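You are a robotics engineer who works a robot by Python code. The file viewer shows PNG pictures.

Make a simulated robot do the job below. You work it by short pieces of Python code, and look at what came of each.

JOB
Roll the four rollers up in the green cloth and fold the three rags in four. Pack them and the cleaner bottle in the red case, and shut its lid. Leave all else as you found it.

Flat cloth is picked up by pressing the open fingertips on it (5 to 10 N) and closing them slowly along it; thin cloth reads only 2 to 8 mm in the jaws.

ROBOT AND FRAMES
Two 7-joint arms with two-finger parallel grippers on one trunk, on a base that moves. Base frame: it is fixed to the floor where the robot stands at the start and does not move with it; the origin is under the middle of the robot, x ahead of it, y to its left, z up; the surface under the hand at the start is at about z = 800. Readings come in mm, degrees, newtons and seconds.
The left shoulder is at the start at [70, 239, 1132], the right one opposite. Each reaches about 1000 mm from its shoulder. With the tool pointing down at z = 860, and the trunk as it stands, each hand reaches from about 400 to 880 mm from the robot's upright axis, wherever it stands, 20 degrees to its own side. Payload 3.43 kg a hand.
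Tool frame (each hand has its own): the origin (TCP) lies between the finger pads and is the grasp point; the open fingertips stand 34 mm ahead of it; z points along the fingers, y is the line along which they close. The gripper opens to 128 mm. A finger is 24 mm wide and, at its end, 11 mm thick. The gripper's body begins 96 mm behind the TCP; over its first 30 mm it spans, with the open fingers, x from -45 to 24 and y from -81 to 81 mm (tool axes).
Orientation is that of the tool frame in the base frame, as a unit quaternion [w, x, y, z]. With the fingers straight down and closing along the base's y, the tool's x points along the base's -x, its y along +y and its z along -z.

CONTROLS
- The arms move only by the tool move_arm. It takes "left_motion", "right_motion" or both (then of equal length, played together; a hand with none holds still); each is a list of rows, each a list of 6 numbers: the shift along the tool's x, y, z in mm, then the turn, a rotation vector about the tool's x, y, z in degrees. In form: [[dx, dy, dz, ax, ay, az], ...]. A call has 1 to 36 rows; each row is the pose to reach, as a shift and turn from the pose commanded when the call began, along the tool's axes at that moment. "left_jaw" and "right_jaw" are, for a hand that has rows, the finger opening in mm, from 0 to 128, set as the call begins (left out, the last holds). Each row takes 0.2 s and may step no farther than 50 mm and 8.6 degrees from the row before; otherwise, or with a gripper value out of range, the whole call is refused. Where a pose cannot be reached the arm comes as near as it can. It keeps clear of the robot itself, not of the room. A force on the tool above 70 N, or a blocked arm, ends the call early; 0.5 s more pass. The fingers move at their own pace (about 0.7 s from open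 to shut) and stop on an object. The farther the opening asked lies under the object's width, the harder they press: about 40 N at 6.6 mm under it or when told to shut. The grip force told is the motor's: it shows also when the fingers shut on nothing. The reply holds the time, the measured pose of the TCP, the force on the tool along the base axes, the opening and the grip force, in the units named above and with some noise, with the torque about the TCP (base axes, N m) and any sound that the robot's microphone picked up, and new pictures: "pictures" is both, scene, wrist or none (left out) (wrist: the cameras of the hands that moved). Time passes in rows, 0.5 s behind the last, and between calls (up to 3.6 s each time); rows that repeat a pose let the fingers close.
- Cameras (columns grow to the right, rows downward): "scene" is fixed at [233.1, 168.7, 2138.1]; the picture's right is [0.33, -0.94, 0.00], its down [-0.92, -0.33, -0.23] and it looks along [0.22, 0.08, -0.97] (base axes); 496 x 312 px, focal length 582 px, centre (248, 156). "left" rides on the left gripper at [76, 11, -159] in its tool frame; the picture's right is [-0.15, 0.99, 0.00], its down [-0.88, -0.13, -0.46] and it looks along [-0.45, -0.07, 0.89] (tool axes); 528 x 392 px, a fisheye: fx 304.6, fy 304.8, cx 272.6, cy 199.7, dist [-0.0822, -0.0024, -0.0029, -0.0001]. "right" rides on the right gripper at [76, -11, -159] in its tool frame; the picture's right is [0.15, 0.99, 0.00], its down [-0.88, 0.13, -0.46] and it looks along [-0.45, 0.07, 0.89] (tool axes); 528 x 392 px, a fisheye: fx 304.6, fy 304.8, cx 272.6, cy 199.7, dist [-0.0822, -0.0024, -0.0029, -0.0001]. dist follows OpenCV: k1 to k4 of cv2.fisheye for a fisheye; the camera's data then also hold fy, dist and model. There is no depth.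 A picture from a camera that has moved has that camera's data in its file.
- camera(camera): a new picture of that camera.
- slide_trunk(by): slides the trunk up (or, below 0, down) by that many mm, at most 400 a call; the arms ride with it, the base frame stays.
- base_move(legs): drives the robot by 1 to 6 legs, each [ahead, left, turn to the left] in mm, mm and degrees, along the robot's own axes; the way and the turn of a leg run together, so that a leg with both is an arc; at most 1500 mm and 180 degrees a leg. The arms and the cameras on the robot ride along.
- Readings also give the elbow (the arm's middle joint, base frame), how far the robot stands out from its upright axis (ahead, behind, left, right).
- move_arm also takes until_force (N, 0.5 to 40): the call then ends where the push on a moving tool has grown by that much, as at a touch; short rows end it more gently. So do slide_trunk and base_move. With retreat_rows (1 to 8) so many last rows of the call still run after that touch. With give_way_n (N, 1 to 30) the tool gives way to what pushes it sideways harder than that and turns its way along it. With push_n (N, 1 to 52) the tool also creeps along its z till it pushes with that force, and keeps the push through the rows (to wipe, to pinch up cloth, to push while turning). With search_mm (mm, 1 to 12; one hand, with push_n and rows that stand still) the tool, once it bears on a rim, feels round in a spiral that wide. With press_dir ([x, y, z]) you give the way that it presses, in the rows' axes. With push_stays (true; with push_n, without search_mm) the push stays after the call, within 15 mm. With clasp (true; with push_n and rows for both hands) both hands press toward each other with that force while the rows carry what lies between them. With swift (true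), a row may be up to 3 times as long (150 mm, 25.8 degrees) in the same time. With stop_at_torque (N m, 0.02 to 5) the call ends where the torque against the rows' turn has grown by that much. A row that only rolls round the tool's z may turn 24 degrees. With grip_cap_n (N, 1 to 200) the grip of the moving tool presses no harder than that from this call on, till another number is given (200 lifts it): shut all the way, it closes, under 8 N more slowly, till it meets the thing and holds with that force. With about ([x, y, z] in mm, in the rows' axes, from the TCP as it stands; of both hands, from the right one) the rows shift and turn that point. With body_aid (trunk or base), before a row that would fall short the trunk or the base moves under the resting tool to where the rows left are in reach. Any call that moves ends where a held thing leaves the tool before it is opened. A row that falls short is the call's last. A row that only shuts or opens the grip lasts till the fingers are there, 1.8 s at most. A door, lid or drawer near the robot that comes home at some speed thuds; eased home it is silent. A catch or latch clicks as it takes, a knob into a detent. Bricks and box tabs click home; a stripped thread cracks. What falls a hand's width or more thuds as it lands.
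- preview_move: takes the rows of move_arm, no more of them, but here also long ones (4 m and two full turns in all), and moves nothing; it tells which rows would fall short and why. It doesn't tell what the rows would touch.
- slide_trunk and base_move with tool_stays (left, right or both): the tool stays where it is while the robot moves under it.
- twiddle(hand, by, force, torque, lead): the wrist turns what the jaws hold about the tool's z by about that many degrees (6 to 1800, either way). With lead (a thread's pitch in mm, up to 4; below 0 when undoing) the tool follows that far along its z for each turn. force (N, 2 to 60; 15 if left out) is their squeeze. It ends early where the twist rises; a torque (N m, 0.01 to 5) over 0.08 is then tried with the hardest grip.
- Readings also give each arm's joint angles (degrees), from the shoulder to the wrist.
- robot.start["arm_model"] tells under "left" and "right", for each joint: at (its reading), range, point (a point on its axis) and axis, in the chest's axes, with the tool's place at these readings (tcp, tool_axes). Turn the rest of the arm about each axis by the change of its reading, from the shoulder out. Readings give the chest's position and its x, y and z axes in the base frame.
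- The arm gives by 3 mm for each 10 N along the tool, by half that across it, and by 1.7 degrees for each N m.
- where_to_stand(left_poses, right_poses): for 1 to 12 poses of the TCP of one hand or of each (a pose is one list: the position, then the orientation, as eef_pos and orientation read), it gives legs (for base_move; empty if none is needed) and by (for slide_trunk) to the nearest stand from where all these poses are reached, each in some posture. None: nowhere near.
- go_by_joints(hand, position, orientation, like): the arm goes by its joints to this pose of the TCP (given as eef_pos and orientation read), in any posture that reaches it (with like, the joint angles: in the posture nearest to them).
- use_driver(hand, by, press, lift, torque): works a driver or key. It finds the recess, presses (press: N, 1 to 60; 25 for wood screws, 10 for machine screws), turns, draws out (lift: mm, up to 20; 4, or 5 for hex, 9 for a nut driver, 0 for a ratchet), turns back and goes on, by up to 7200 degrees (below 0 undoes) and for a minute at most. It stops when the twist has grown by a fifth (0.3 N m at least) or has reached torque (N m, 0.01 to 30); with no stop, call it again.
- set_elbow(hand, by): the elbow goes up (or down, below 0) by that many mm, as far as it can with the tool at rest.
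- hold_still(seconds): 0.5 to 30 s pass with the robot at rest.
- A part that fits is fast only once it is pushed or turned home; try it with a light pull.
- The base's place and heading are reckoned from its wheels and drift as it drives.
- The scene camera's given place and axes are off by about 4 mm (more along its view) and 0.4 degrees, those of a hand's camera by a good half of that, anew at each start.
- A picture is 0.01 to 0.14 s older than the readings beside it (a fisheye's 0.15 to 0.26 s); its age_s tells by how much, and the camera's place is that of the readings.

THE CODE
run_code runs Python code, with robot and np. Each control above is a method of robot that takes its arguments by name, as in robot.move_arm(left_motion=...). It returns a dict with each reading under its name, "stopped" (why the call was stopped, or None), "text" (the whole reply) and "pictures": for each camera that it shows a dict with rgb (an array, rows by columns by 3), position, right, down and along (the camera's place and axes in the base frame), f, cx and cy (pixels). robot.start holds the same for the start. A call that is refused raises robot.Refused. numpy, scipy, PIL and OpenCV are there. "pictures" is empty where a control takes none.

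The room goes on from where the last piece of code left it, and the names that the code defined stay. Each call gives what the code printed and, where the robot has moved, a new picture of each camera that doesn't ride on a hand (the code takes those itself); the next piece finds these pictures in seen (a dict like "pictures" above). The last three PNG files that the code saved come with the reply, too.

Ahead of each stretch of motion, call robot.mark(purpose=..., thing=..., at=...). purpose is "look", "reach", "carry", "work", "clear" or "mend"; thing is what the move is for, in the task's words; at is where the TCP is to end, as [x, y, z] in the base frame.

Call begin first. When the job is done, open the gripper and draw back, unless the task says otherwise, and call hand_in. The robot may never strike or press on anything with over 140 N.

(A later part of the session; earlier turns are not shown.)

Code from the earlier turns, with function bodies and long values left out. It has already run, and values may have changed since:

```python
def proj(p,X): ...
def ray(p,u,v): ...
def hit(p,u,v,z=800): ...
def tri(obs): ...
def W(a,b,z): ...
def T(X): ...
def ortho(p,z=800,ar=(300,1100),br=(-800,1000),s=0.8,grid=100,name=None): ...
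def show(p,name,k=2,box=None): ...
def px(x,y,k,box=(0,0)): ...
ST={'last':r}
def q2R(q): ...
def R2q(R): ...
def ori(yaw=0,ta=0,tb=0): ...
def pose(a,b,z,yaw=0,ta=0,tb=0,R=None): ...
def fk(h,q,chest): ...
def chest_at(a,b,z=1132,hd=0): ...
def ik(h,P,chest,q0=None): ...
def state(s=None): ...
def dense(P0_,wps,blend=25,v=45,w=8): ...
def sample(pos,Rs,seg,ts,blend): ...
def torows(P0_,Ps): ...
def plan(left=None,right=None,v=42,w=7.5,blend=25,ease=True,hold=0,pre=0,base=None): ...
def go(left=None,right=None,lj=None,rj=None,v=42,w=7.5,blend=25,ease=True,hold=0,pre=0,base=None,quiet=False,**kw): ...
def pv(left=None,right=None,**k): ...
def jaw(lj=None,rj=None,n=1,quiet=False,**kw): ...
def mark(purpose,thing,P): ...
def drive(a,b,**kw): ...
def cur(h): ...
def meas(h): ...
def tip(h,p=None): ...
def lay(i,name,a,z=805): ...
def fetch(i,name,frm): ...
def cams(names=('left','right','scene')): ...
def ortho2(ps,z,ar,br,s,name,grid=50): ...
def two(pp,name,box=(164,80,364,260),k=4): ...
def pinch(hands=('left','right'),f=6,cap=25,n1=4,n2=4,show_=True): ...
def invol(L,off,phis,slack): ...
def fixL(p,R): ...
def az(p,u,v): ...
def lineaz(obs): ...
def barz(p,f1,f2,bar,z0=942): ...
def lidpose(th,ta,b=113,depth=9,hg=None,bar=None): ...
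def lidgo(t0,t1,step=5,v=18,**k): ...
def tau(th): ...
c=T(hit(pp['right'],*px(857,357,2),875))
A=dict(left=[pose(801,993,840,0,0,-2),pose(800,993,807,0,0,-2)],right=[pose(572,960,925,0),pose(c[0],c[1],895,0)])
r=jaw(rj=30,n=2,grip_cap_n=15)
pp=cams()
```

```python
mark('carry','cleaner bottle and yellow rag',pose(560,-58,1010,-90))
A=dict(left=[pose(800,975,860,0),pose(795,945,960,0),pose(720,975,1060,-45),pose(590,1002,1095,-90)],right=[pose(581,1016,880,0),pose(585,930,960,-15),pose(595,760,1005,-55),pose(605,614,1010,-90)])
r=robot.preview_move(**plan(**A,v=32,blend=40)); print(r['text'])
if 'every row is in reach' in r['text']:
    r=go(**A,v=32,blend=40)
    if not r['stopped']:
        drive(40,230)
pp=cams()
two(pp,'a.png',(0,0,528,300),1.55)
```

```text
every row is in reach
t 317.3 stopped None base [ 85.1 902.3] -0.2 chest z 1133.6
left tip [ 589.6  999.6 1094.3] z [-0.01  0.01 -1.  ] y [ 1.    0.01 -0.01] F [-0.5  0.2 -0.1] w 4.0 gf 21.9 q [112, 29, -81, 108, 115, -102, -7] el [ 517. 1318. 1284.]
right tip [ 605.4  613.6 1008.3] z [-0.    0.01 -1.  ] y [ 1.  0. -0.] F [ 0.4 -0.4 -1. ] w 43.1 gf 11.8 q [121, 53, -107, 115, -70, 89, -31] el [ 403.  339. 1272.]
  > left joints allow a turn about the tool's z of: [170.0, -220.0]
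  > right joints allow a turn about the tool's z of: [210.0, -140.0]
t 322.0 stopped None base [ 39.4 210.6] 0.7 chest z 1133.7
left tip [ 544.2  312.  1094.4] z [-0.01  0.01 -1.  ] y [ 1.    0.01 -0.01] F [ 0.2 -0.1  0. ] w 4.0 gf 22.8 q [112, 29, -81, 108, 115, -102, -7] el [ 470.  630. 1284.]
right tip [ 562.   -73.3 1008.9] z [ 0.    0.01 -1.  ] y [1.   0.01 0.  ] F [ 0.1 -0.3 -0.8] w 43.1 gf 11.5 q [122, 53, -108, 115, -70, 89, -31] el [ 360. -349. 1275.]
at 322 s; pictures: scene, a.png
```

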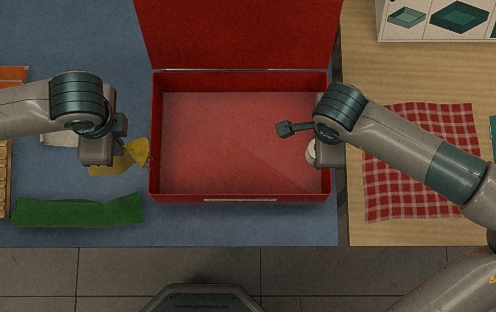

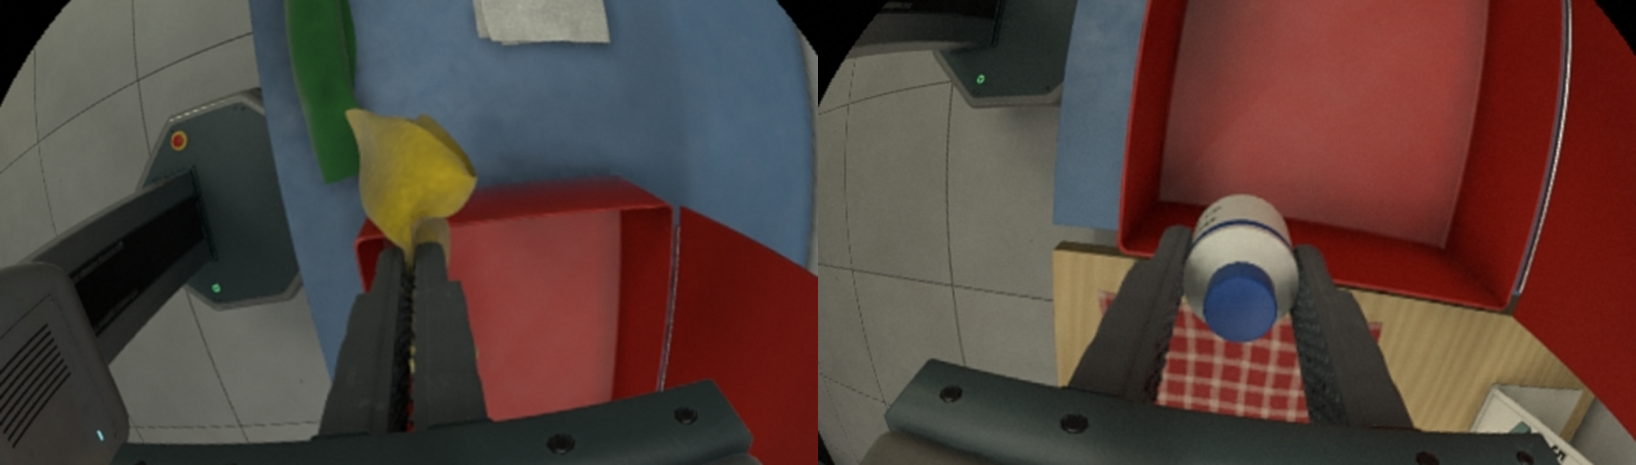

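```python
ortho2([pp['left'],pp['right']],938,(440,820),(-140,330),1.7,'a.png',grid=25)
ortho2([pp['left'],pp['right']],805,(440,820),(-140,330),1.7,'b.png',grid=25)
show(pp['scene'],'c.png',8,(70,110,190,200))
```

```text
at 322 s; pictures: a.png, b.png, c.png
```

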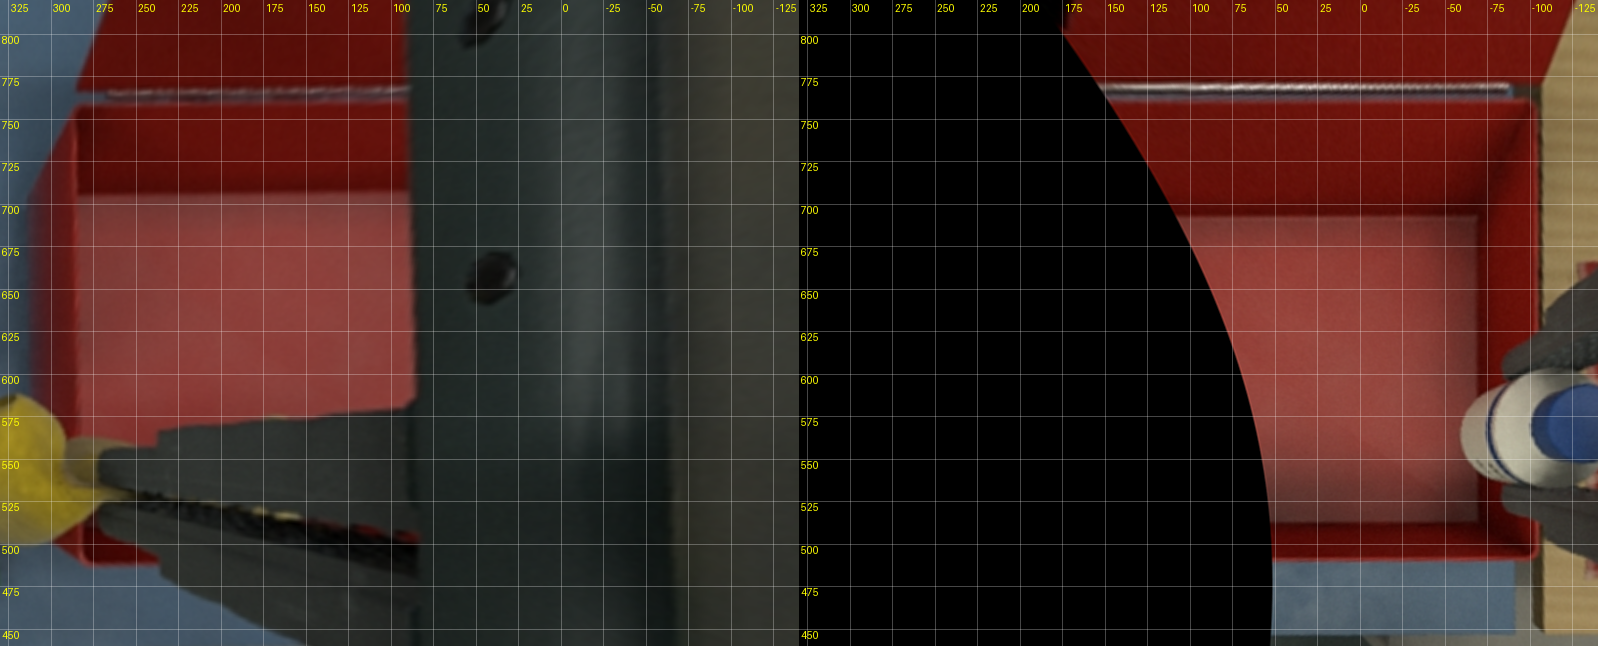

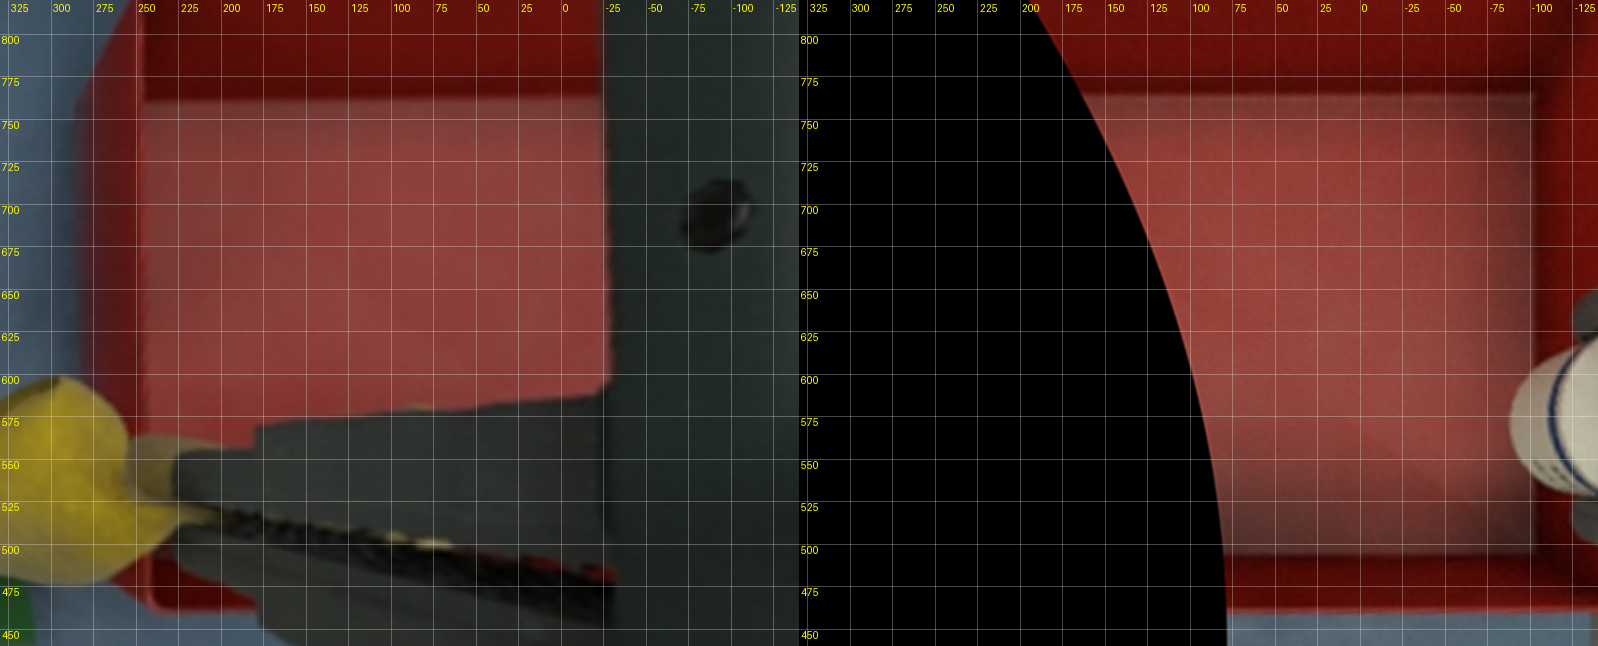

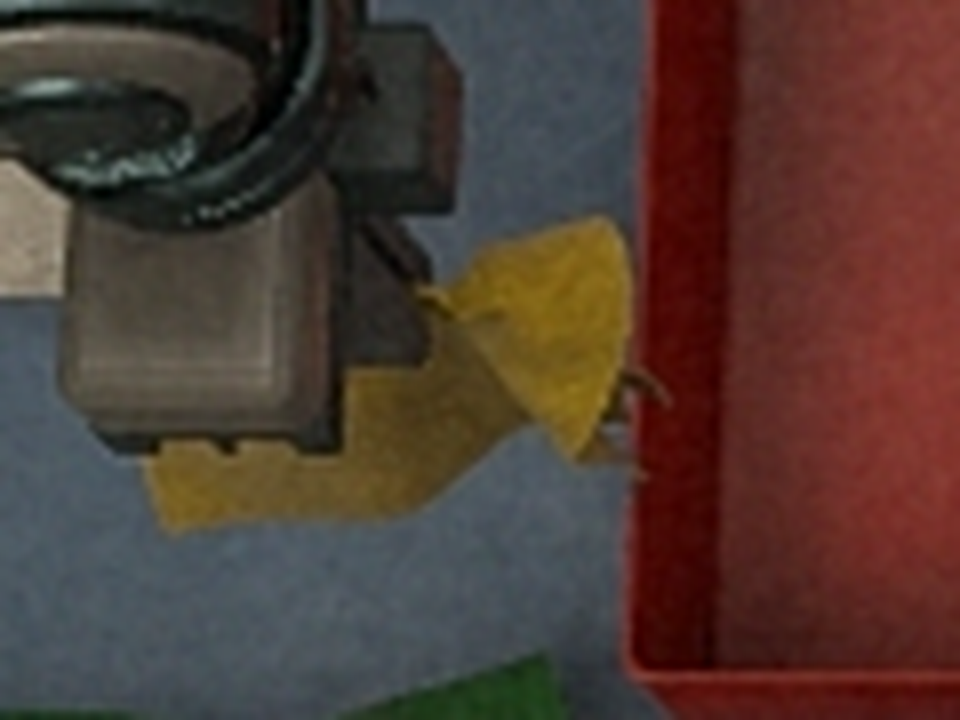

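```python
mark('carry','cleaner bottle',pose(565,-62,831,-90))
go(right=[pose(565,-62,985,-90),pose(565,-62,845,-90)],v=32,quiet=True)
r=go(right=[pose(565,-62,824,-90)],v=3.5,ease=False,until_force=4)
pp=cams(('right',)); show(pp['right'],'a.png',2)
```

```text
t 326.8 stopped stopped in row 7 (right hand): the force on the tool changed by as much as was asked; the commanded pose now lies on the row's line, as far along as the tool got base [ 39.4 210.6] 0.7 chest z 1133.2
left tip [ 544.5  312.  1094.2] z [-0.01  0.01 -1.  ] y [ 1.    0.01 -0.01] F [-0.4  0.  -0.2] w 4.0 gf 22.2 q [112, 29, -81, 107, 115, -102, -7] el [ 470.  630. 1284.]
right tip [564.9 -62.  829.5] z [-0. -0. -1.] y [ 1.  0. -0.] F [ 0.2 -0.8  0.4] w 43.1 gf 11.9 q [105, 51, -116, 119, -88, 74, -24] el [ 398. -342. 1196.]
  > right joints allow a turn about the tool's z of: [190.0, -140.0]
  > stopped in row 7 (right hand): the force on the tool changed by as much as was asked; the commanded pose now lies on the row's line, as far along as the tool got
at 327 s; pictures: scene, a.png
```

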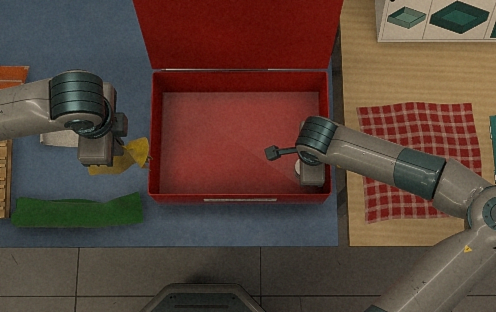

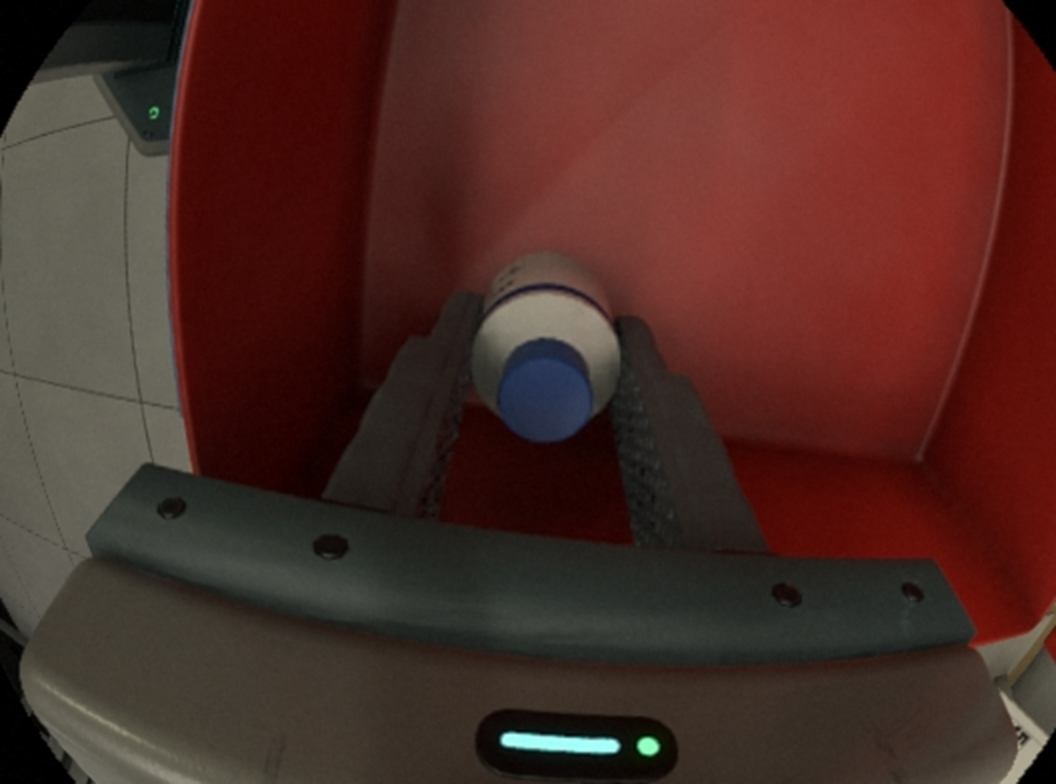

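```python
mark('clear','cleaner bottle',pose(550,-230,1050,-90))
go(right=[pose(565,-62,900,-90)],rj=58,v=30,pre=1,quiet=True,grip_cap_n=200)
mark('carry','yellow rag',pose(645,62,812,-90,-6))
A=dict(left=[pose(545,260,1094,-90),pose(540,75,1085,-90),pose(535,62,1000,-90),pose(520,62,945,-90)],right=[pose(565,-66,1000,-90),pose(555,-200,1045,-90),pose(550,-230,1050,-90),pose(550,-230,1050,-90)])
r=robot.preview_move(**plan(**A,v=32,blend=35)); print(r['text'])
if 'every row is in reach' in r['text']:
    go(**A,v=32,blend=35)
pp=cams(); show(pp['left'],'a.png',2.5,(60,0,460,300))
```

```text
every row is in reach
t 332.8 stopped None base [ 39.4 210.6] 0.7 chest z 1132.9
left tip [520.7  62.7 945.3] z [ 0. -0. -1.] y [1. 0. 0.] F [ 0.7  0.5 -0.2] w 4.0 gf 22.6 q [104, -2, -92, 96, 103, -86, 7] el [ 524.  403. 1233.]
right tip [ 549.8 -229.8 1049.9] z [-0.  0. -1.] y [ 1.   -0.01 -0.  ] F [ 0.7  0.3 -0.1] w 58.1 gf 0.1 q [127, 68, -107, 107, -72, 102, -50] el [ 273. -411. 1240.]
  > left joints allow a turn about the tool's z of: [180.0, -190.0]
  > right joints allow a turn about the tool's z of: [230.0, -120.0]
at 333 s; pictures: scene, a.png
```

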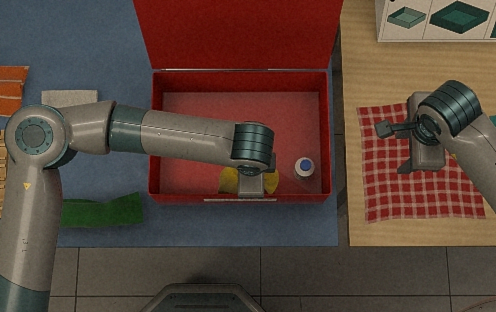

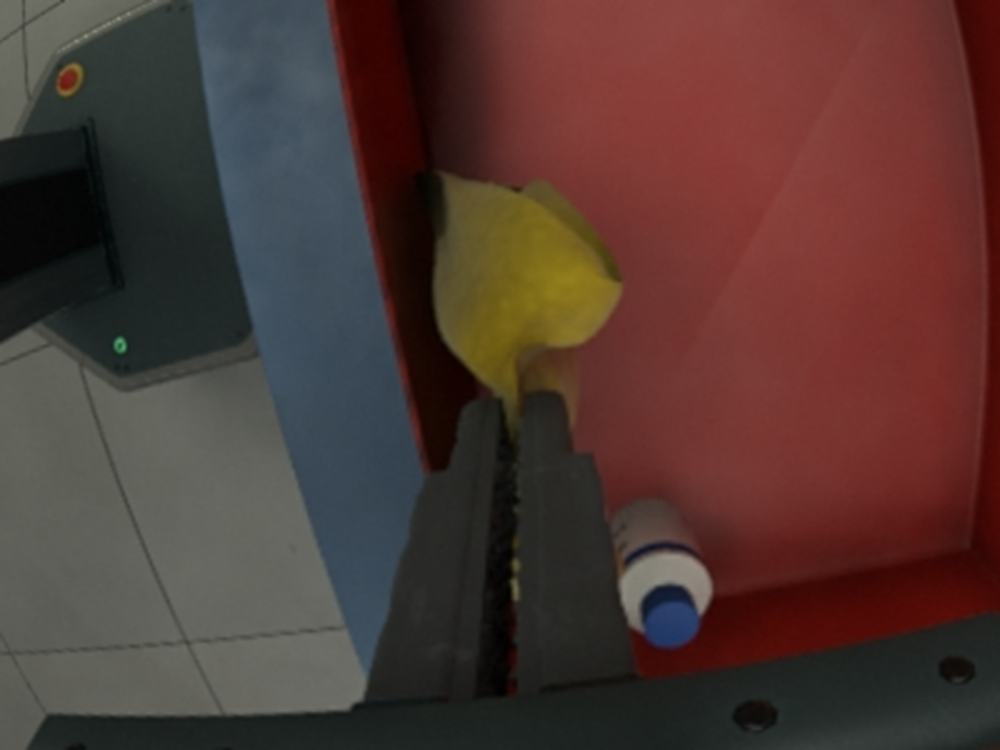

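```python
path=[(520,926,0),(562,888,-2),(612,846,-4),(638,823,-6),(646,812,-6)]
A=dict(left=[pose(a,62,z,-90,t) for a,z,t in path])
r=robot.preview_move(**plan(**A,v=20,blend=15)); print(r['text'])
if 'every row is in reach' in r['text']:
    go(**A,v=20,blend=15)
pp=cams(); show(pp['left'],'a.png',2.5,(60,0,460,300)); ortho(pp['left'],809,(470,720),(-60,190),3.5,25,'b.png')
```

```text
every row is in reach
t 335.6 stopped None base [ 39.4 210.6] 0.7 chest z 1133.2
left tip [645.5  61.2 813.6] z [-0.11  0.   -0.99] y [ 0.99 -0.   -0.11] F [-1.2  1.   5.1] w 4.2 gf 22.5 q [90, -7, -98, 64, 99, -84, -20] el [ 531.  368. 1127.]
right tip [ 549.3 -229.7 1050. ] z [-0.  0. -1.] y [ 1.   -0.01 -0.  ] F [ 0.3 -0.4  0.4] w 58.1 gf 0.0 q [127, 68, -108, 107, -72, 102, -50] el [ 272. -411. 1243.]
  > left joints allow a turn about the tool's z of: [150.0, -210.0]
at 336 s; pictures: scene, a.png, b.png
```

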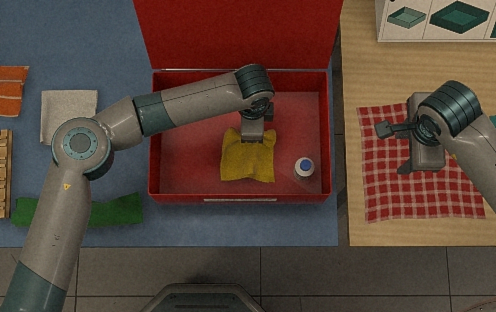

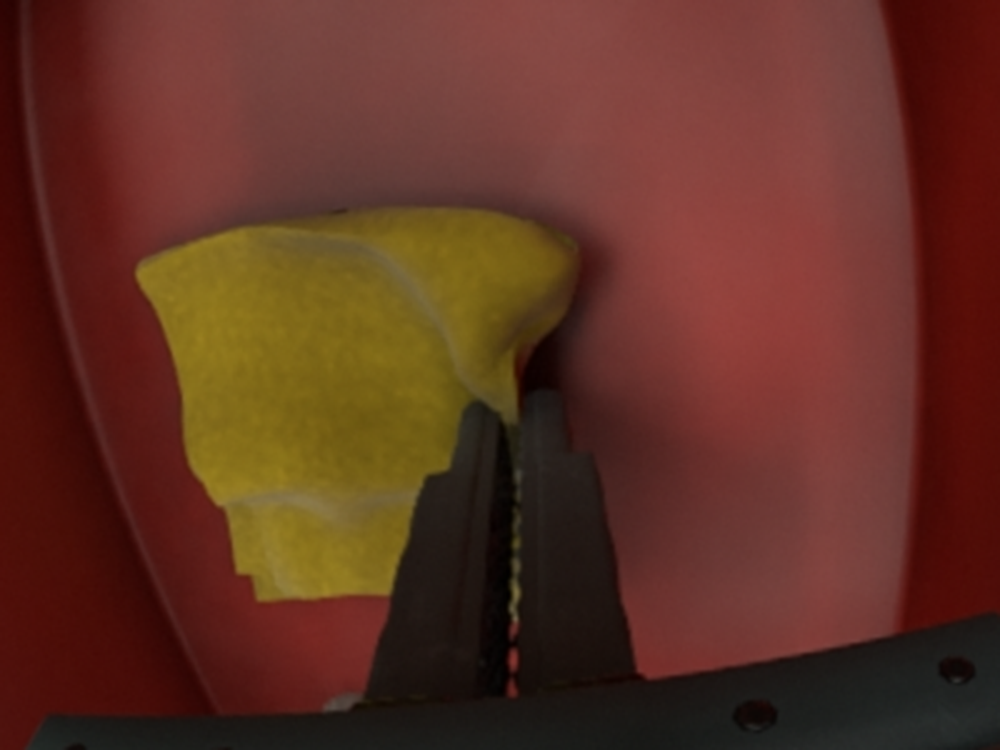

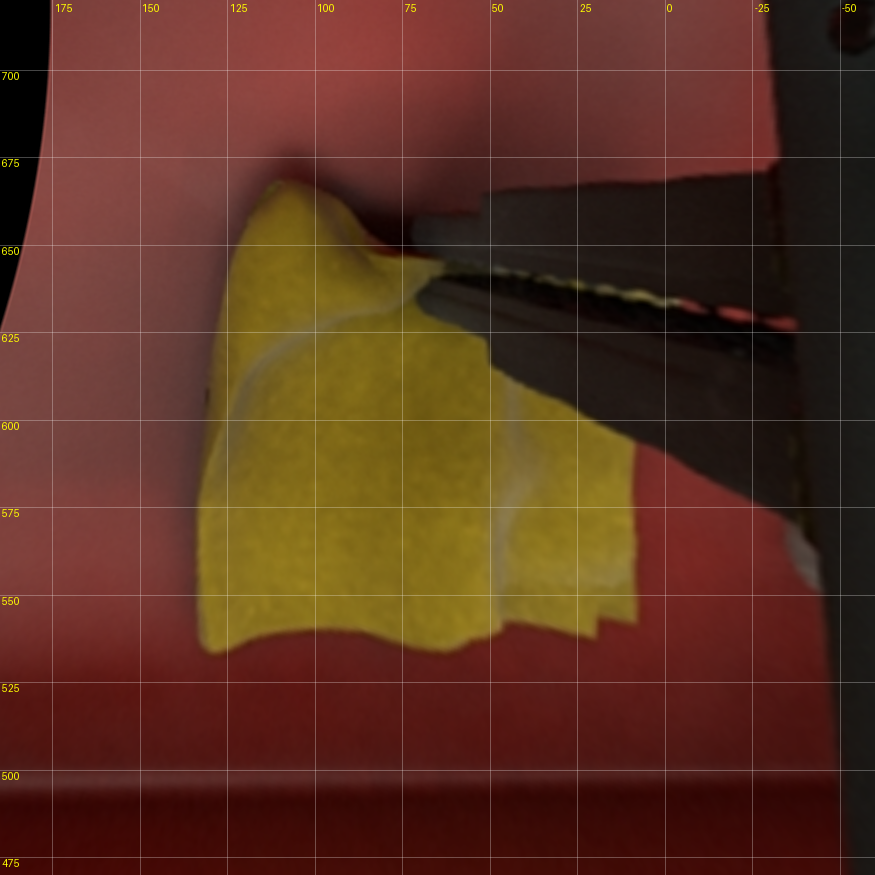

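```python
mark('clear','yellow rag',pose(640,90,960,-90))
go(left=[pose(664,62,815,-90,-1),pose(668,62,845,-90,0),pose(640,75,965,-90,0)],lj=16,v=22,pre=1,blend=10,grip_cap_n=200)
pp=cams(); show(pp['left'],'a.png',2.5,(60,0,460,300)); ortho(pp['left'],809,(470,720),(-60,190),3.5,25,'b.png'); show(pp['scene'],'c.png',8,(200,90,320,200))
```

```text
t 339.1 stopped None base [ 39.4 210.6] 0.7 chest z 1132.6
left tip [640.1  75.7 965. ] z [ 0.01 -0.   -1.  ] y [1.   0.   0.01] F [-0.4  0.1 -0.6] w 16.1 gf 0.1 q [103, -3, -93, 74, 103, -90, -13] el [ 524.  399. 1228.]
right tip [ 549.7 -229.9 1049.9] z [-0.  0. -1.] y [ 1.   -0.01 -0.  ] F [ 0.8 -0.5  0.2] w 58.1 gf 0.1 q [128, 68, -108, 107, -72, 102, -50] el [ 272. -411. 1242.]
  > left joints allow a turn about the tool's z of: [160.0, -210.0]
at 339 s; pictures: scene, a.png, b.png, c.png
```

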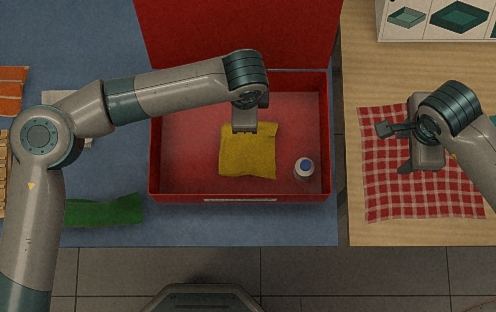

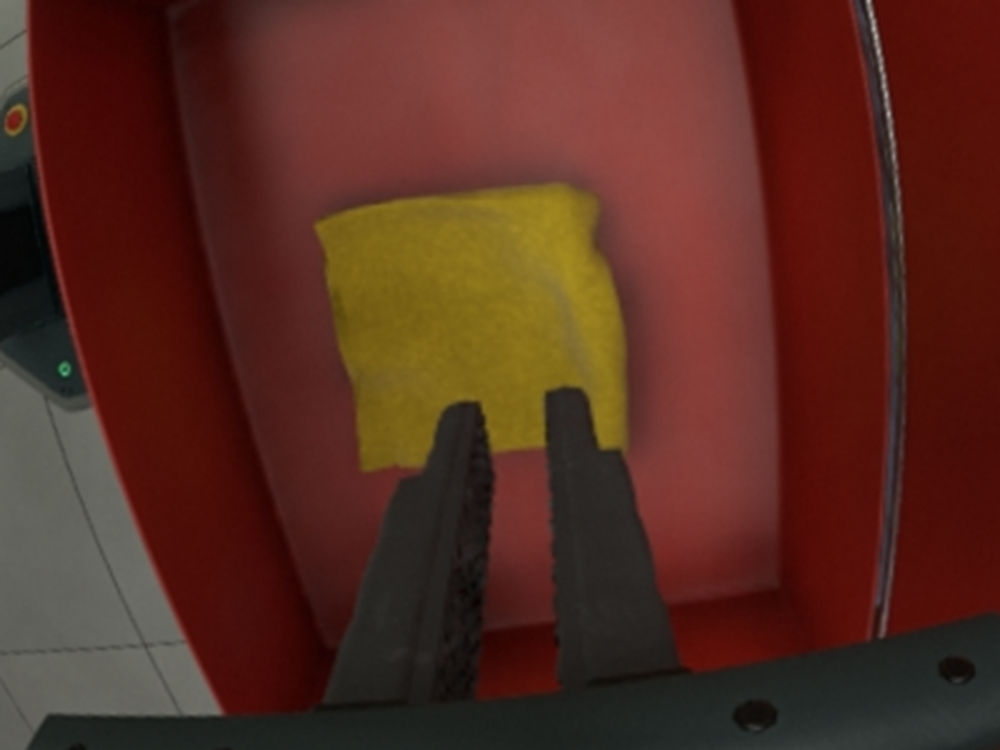

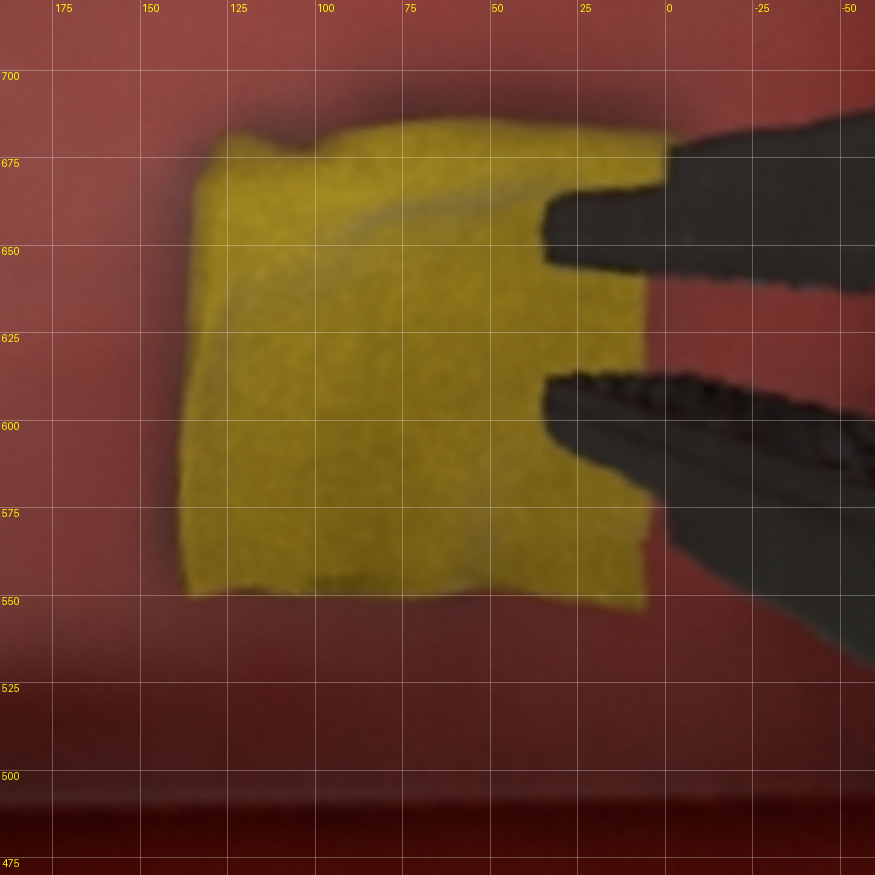

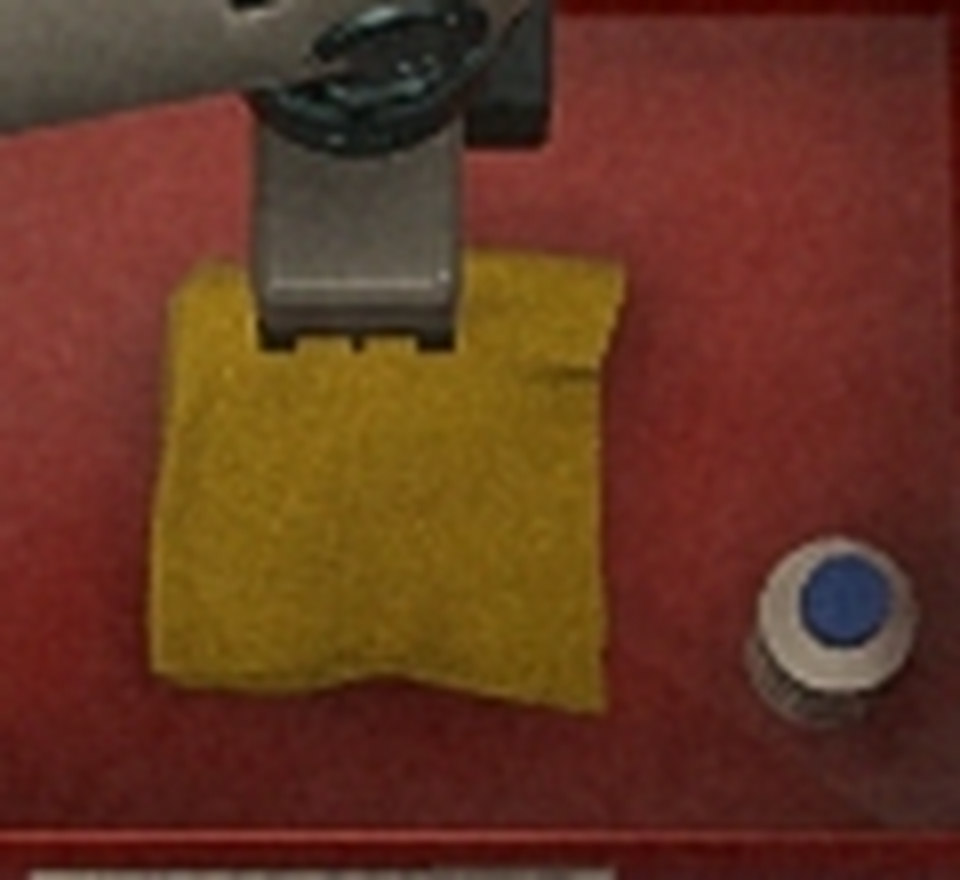

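```python
mark('reach','grey rag',pose(748,505,803,-90))
A=dict(left=[pose(640,150,1000,-90),pose(660,380,990,-90),pose(745,500,900,-90),pose(748,505,875,-90)])
go(**A,lj=34,blend=50)
pp=cams(); ortho(pp['left'],808,(580,830),(400,620),3.5,25,'b.png')
```

```text
t 342.9 stopped None base [ 39.4 210.6] 0.7 chest z 1131.6
left tip [747.4 505.6 874.2] z [-0.  0. -1.] y [ 1.  0. -0.] F [-0.6 -0.4  0.3] w 34.0 gf 0.1 q [95, 38, -96, 78, 94, -88, -51] el [ 462.  693. 1159.]
right tip [ 549.7 -229.4 1050. ] z [-0.  0. -1.] y [ 1.   -0.01 -0.  ] F [ 0.3 -0.2 -0.1] w 58.1 gf 0.0 q [128, 68, -108, 107, -72, 102, -51] el [ 272. -411. 1241.]
  > left joints allow a turn about the tool's z of: [120.0, -220.0]
at 343 s; pictures: scene, b.png
```

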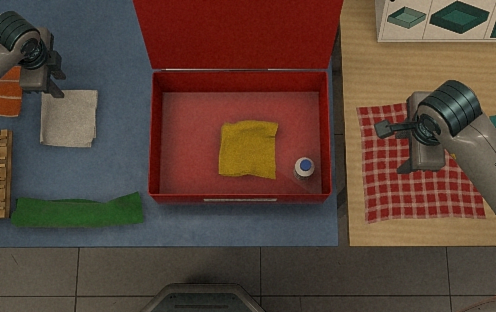

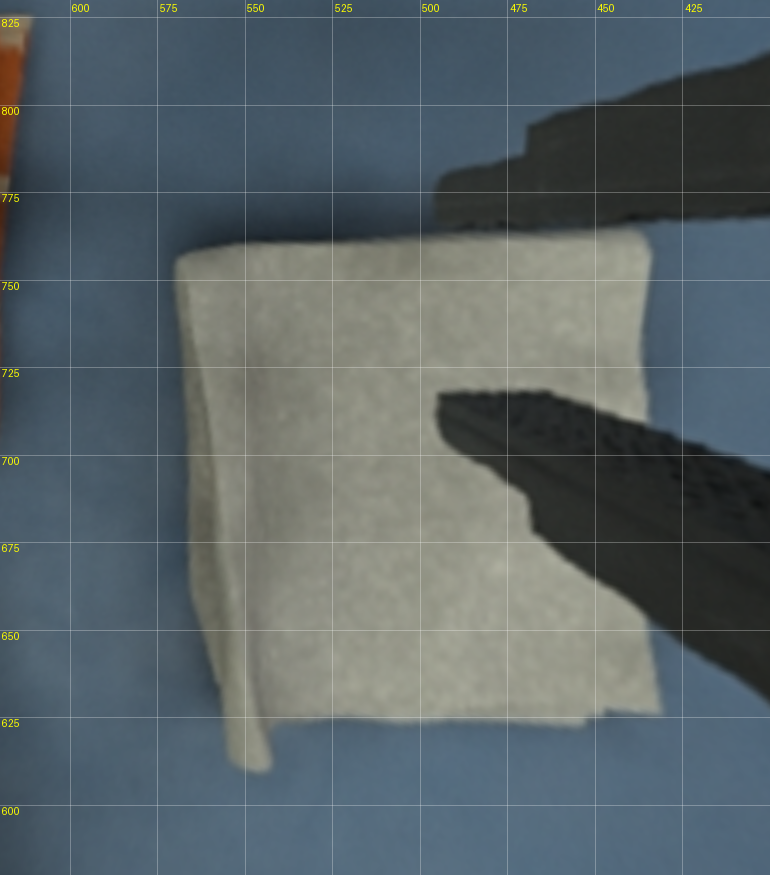

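```python
go(left=[pose(748,503,835,-89,-2),pose(748,503,807,-89,-2)],v=28,quiet=True)
r=pinch(('left',),f=9,cap=25)
pp=cams(('left',)); show(pp['left'],'a.png',2.5,(60,0,460,300)); ortho(pp['left'],806,(580,830),(400,620),3.5,25,'b.png')
```

```text
pressed [(array([747.8, 501.4, 803. ]), 10.0)] None
t 347.4 stopped None base [ 39.4 210.6] 0.7 chest z 1131.7
left tip [747.8 500.9 803.4] z [-0.03 -0.   -1.  ] y [ 1.    0.01 -0.03] F [0.7 0.6 9.8] w 3.0 gf 24.9 q [88, 37, -96, 75, 92, -84, -51] el [ 470.  683. 1118.]
right tip [ 549.3 -229.6 1050.1] z [-0.  0. -1.] y [ 1.   -0.01 -0.  ] F [-0.1 -0.2  0.1] w 58.1 gf 0.1 q [128, 68, -108, 106, -72, 102, -51] el [ 272. -411. 1241.]
  > left joints allow a turn about the tool's z of: [120.0, -220.0]
at 347 s; pictures: scene, a.png, b.png
```

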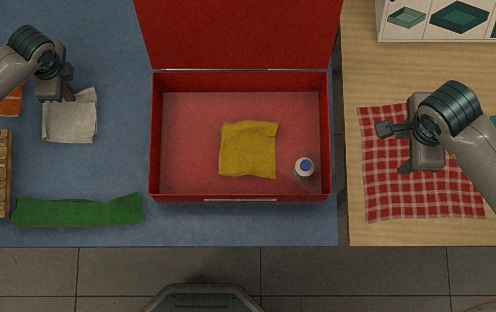

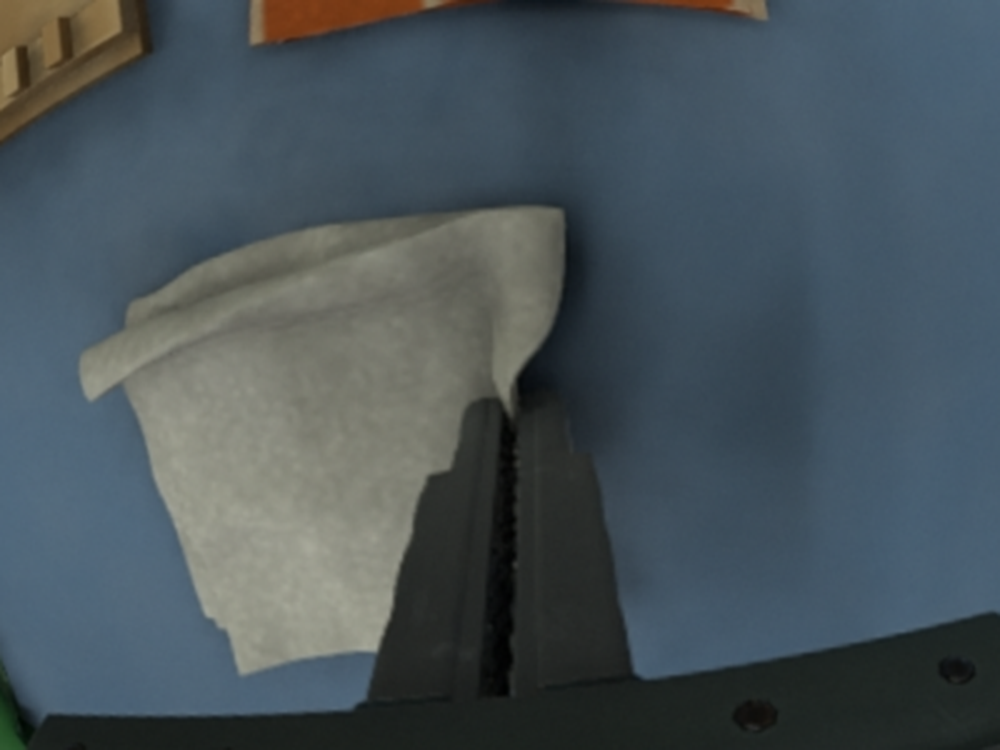

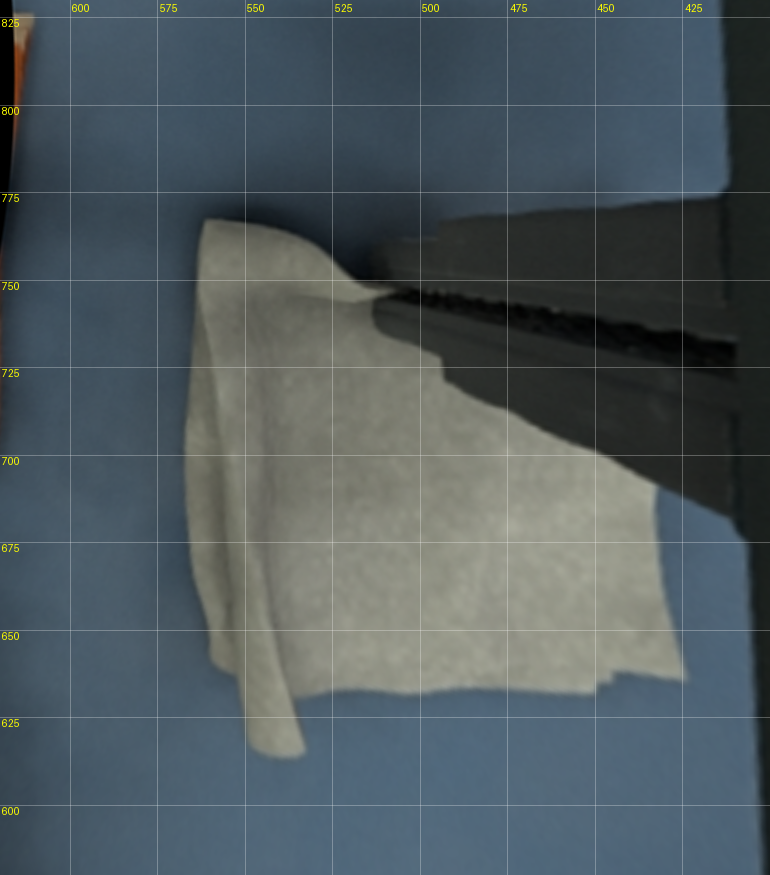

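```python
mark('carry','grey rag',pose(636,208,813,-90,-6))
A=dict(left=[pose(725,502,870,-90),pose(680,495,960,-90),pose(610,440,1085,-90),pose(545,230,1090,-90),pose(538,208,1000,-90),pose(518,208,945,-90)])
r=go(**A,v=32,blend=35)
pp=cams(); show(pp['left'],'a.png',2.5,(60,0,460,300))
```

```text
t 352.7 stopped None base [ 39.4 210.6] 0.7 chest z 1132.9
left tip [518.  208.5 944.1] z [-0.  0. -1.] y [ 1.  0. -0.] F [0.3 0.6 0.6] w 3.0 gf 24.1 q [104, 17, -93, 114, 103, -86, 6] el [ 515.  547. 1235.]
right tip [ 549.8 -230.  1049.8] z [-0.  0. -1.] y [ 1.   -0.01 -0.  ] F [ 0.2 -0.4 -0.1] w 58.1 gf 0.0 q [127, 68, -108, 107, -72, 102, -50] el [ 272. -411. 1242.]
  > left joints allow a turn about the tool's z of: [180.0, -210.0]
at 353 s; pictures: scene, a.png
```

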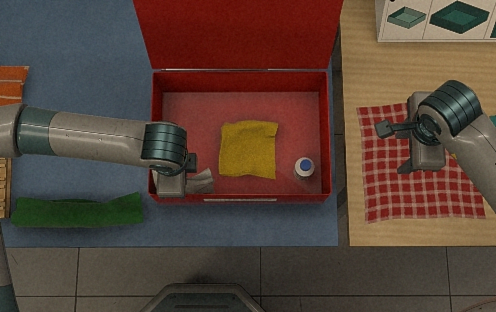

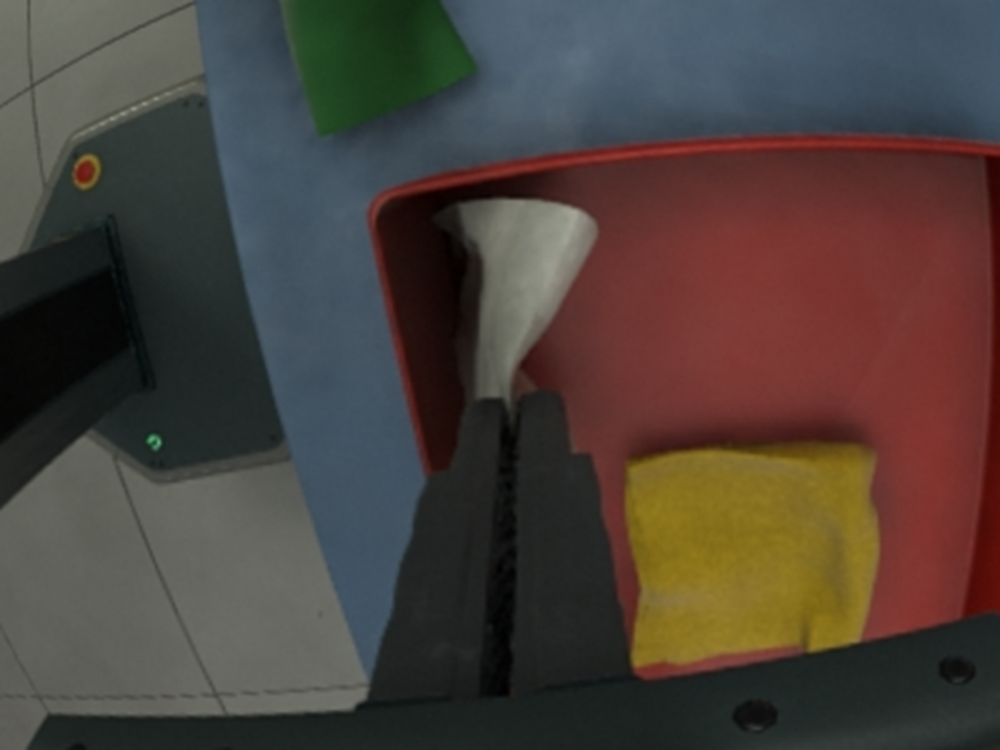

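```python
path=[(517,926,0),(557,888,-2),(605,846,-5),(629,824,-8),(636,814,-8)]
go(left=[pose(a,208,z,-90,t) for a,z,t in path],v=20,blend=15)
mark('clear','grey rag',pose(630,215,965,-90))
go(left=[pose(653,208,817,-90,-3),pose(658,208,845,-90,0),pose(630,215,965,-90,0)],lj=16,v=22,pre=1,blend=10,grip_cap_n=200)
pp=cams(); show(pp['left'],'a.png',2.5,(60,0,460,300)); ortho(pp['left'],809,(470,720),(60,310),3.5,25,'b.png')
```

```text
t 355.6 stopped None base [ 39.4 210.6] 0.7 chest z 1133.4
left tip [636.4 207.9 813.8] z [-0.14  0.   -0.99] y [ 0.99 -0.   -0.14] F [-0.6 -0.1  1. ] w 3.0 gf 24.5 q [91, 12, -100, 85, 99, -83, -19] el [ 534.  515. 1137.]
right tip [ 549.8 -230.  1049.8] z [-0.  0. -1.] y [ 1.   -0.01 -0.  ] F [-0.  -0.1  0.1] w 58.1 gf 0.0 q [127, 68, -108, 107, -72, 102, -50] el [ 272. -411. 1242.]
  > left joints allow a turn about the tool's z of: [150.0, -210.0]
t 358.3 stopped None base [ 39.4 210.6] 0.7 chest z 1133.0
left tip [629.9 215.  965.7] z [-0.01 -0.01 -1.  ] y [ 1.   -0.   -0.01] F [-0.1 -0.3  0. ] w 16.1 gf 0.2 q [104, 16, -94, 93, 104, -89, -14] el [ 517.  538. 1235.]
right tip [ 549.9 -230.1 1049.7] z [-0.  0. -1.] y [ 1.   -0.01 -0.  ] F [-0.  -0.1  0.2] w 58.1 gf 0.0 q [127, 68, -108, 107, -72, 102, -50] el [ 272. -411. 1242.]
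  > left joints allow a turn about the tool's z of: [160.0, -210.0]
at 358 s; pictures: scene, a.png, b.png
```

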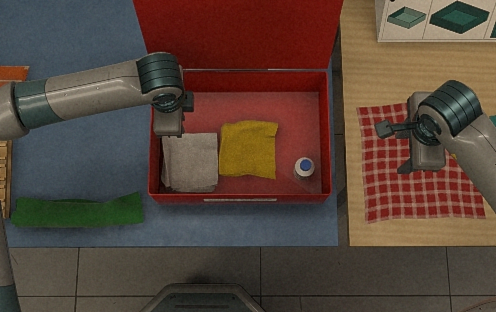

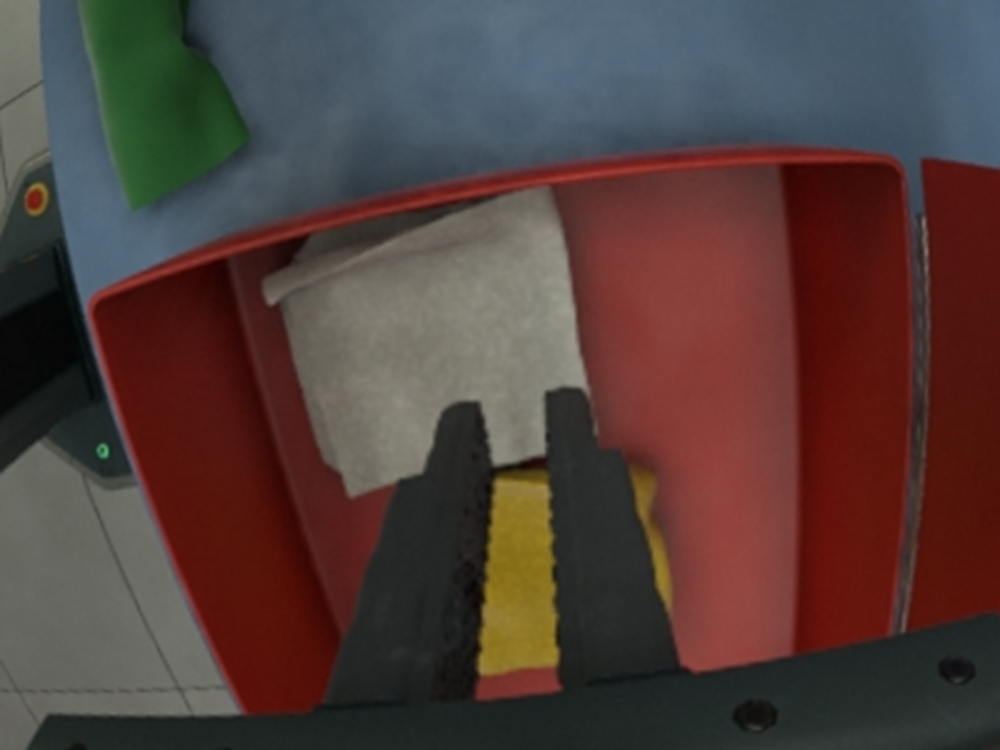

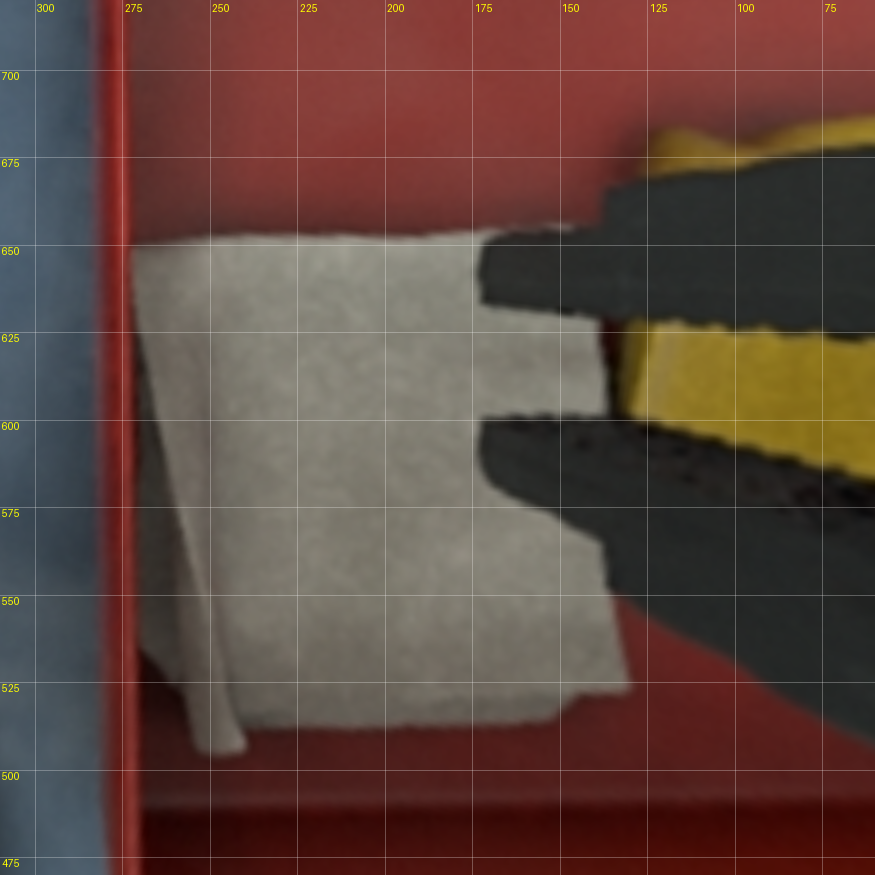

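```python
mark('work','grey rag',pose(535,262,810,-90,-18,8))
A=dict(left=[pose(570,215,900,-90,-14,5),pose(538,222,835,-90,-18,8),pose(537,226,815,-90,-18,8)])
r=robot.preview_move(**plan(**A,v=25,blend=15)); print(r['text'])
go(**A,lj=0,v=25,blend=15)
pp=cams(('left',)); show(pp['left'],'a.png',2.5,(60,0,460,300))
go(left=[pose(537,245,813.5,-90,-18,8),pose(537,262,812,-90,-18,8)],v=8,blend=5)
pp=cams(('left',)); show(pp['left'],'b.png',2.5,(60,0,460,300))
```

```text
every row is in reach
t 360.5 stopped None base [ 39.4 210.6] 0.7 chest z 1132.6
left tip [537.8 226.8 814.7] z [-0.31  0.14 -0.94] y [ 0.95  0.   -0.31] F [-1.6  0.3  1.5] w 0.0 gf 30.2 q [92, 12, -102, 94, 107, -90, -12] el [ 534.  512. 1138.]
right tip [ 549.8 -230.  1049.8] z [-0.  0. -1.] y [ 1.   -0.01 -0.  ] F [ 0.  -0.5  0.2] w 58.1 gf 0.2 q [128, 68, -108, 107, -72, 102, -50] el [ 272. -411. 1242.]
  > left joints allow a turn about the tool's z of: [160.0, -210.0]
t 362.0 stopped None base [ 39.4 210.6] 0.7 chest z 1132.6
left tip [536.8 261.  812.8] z [-0.3   0.14 -0.94] y [ 0.95 -0.   -0.31] F [-0.9 -1.9  3.3] w 0.0 gf 30.6 q [92, 17, -102, 98, 106, -90, -13] el [ 529.  545. 1137.]
right tip [ 549.8 -230.2 1049.8] z [-0.  0. -1.] y [ 1.   -0.01 -0.  ] F [0.1 0.1 0.1] w 58.1 gf 0.0 q [127, 68, -108, 107, -72, 102, -50] el [ 272. -411. 1242.]
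  > left joints allow a turn about the tool's z of: [160.0, -210.0]
at 362 s; pictures: scene, a.png, b.png
```

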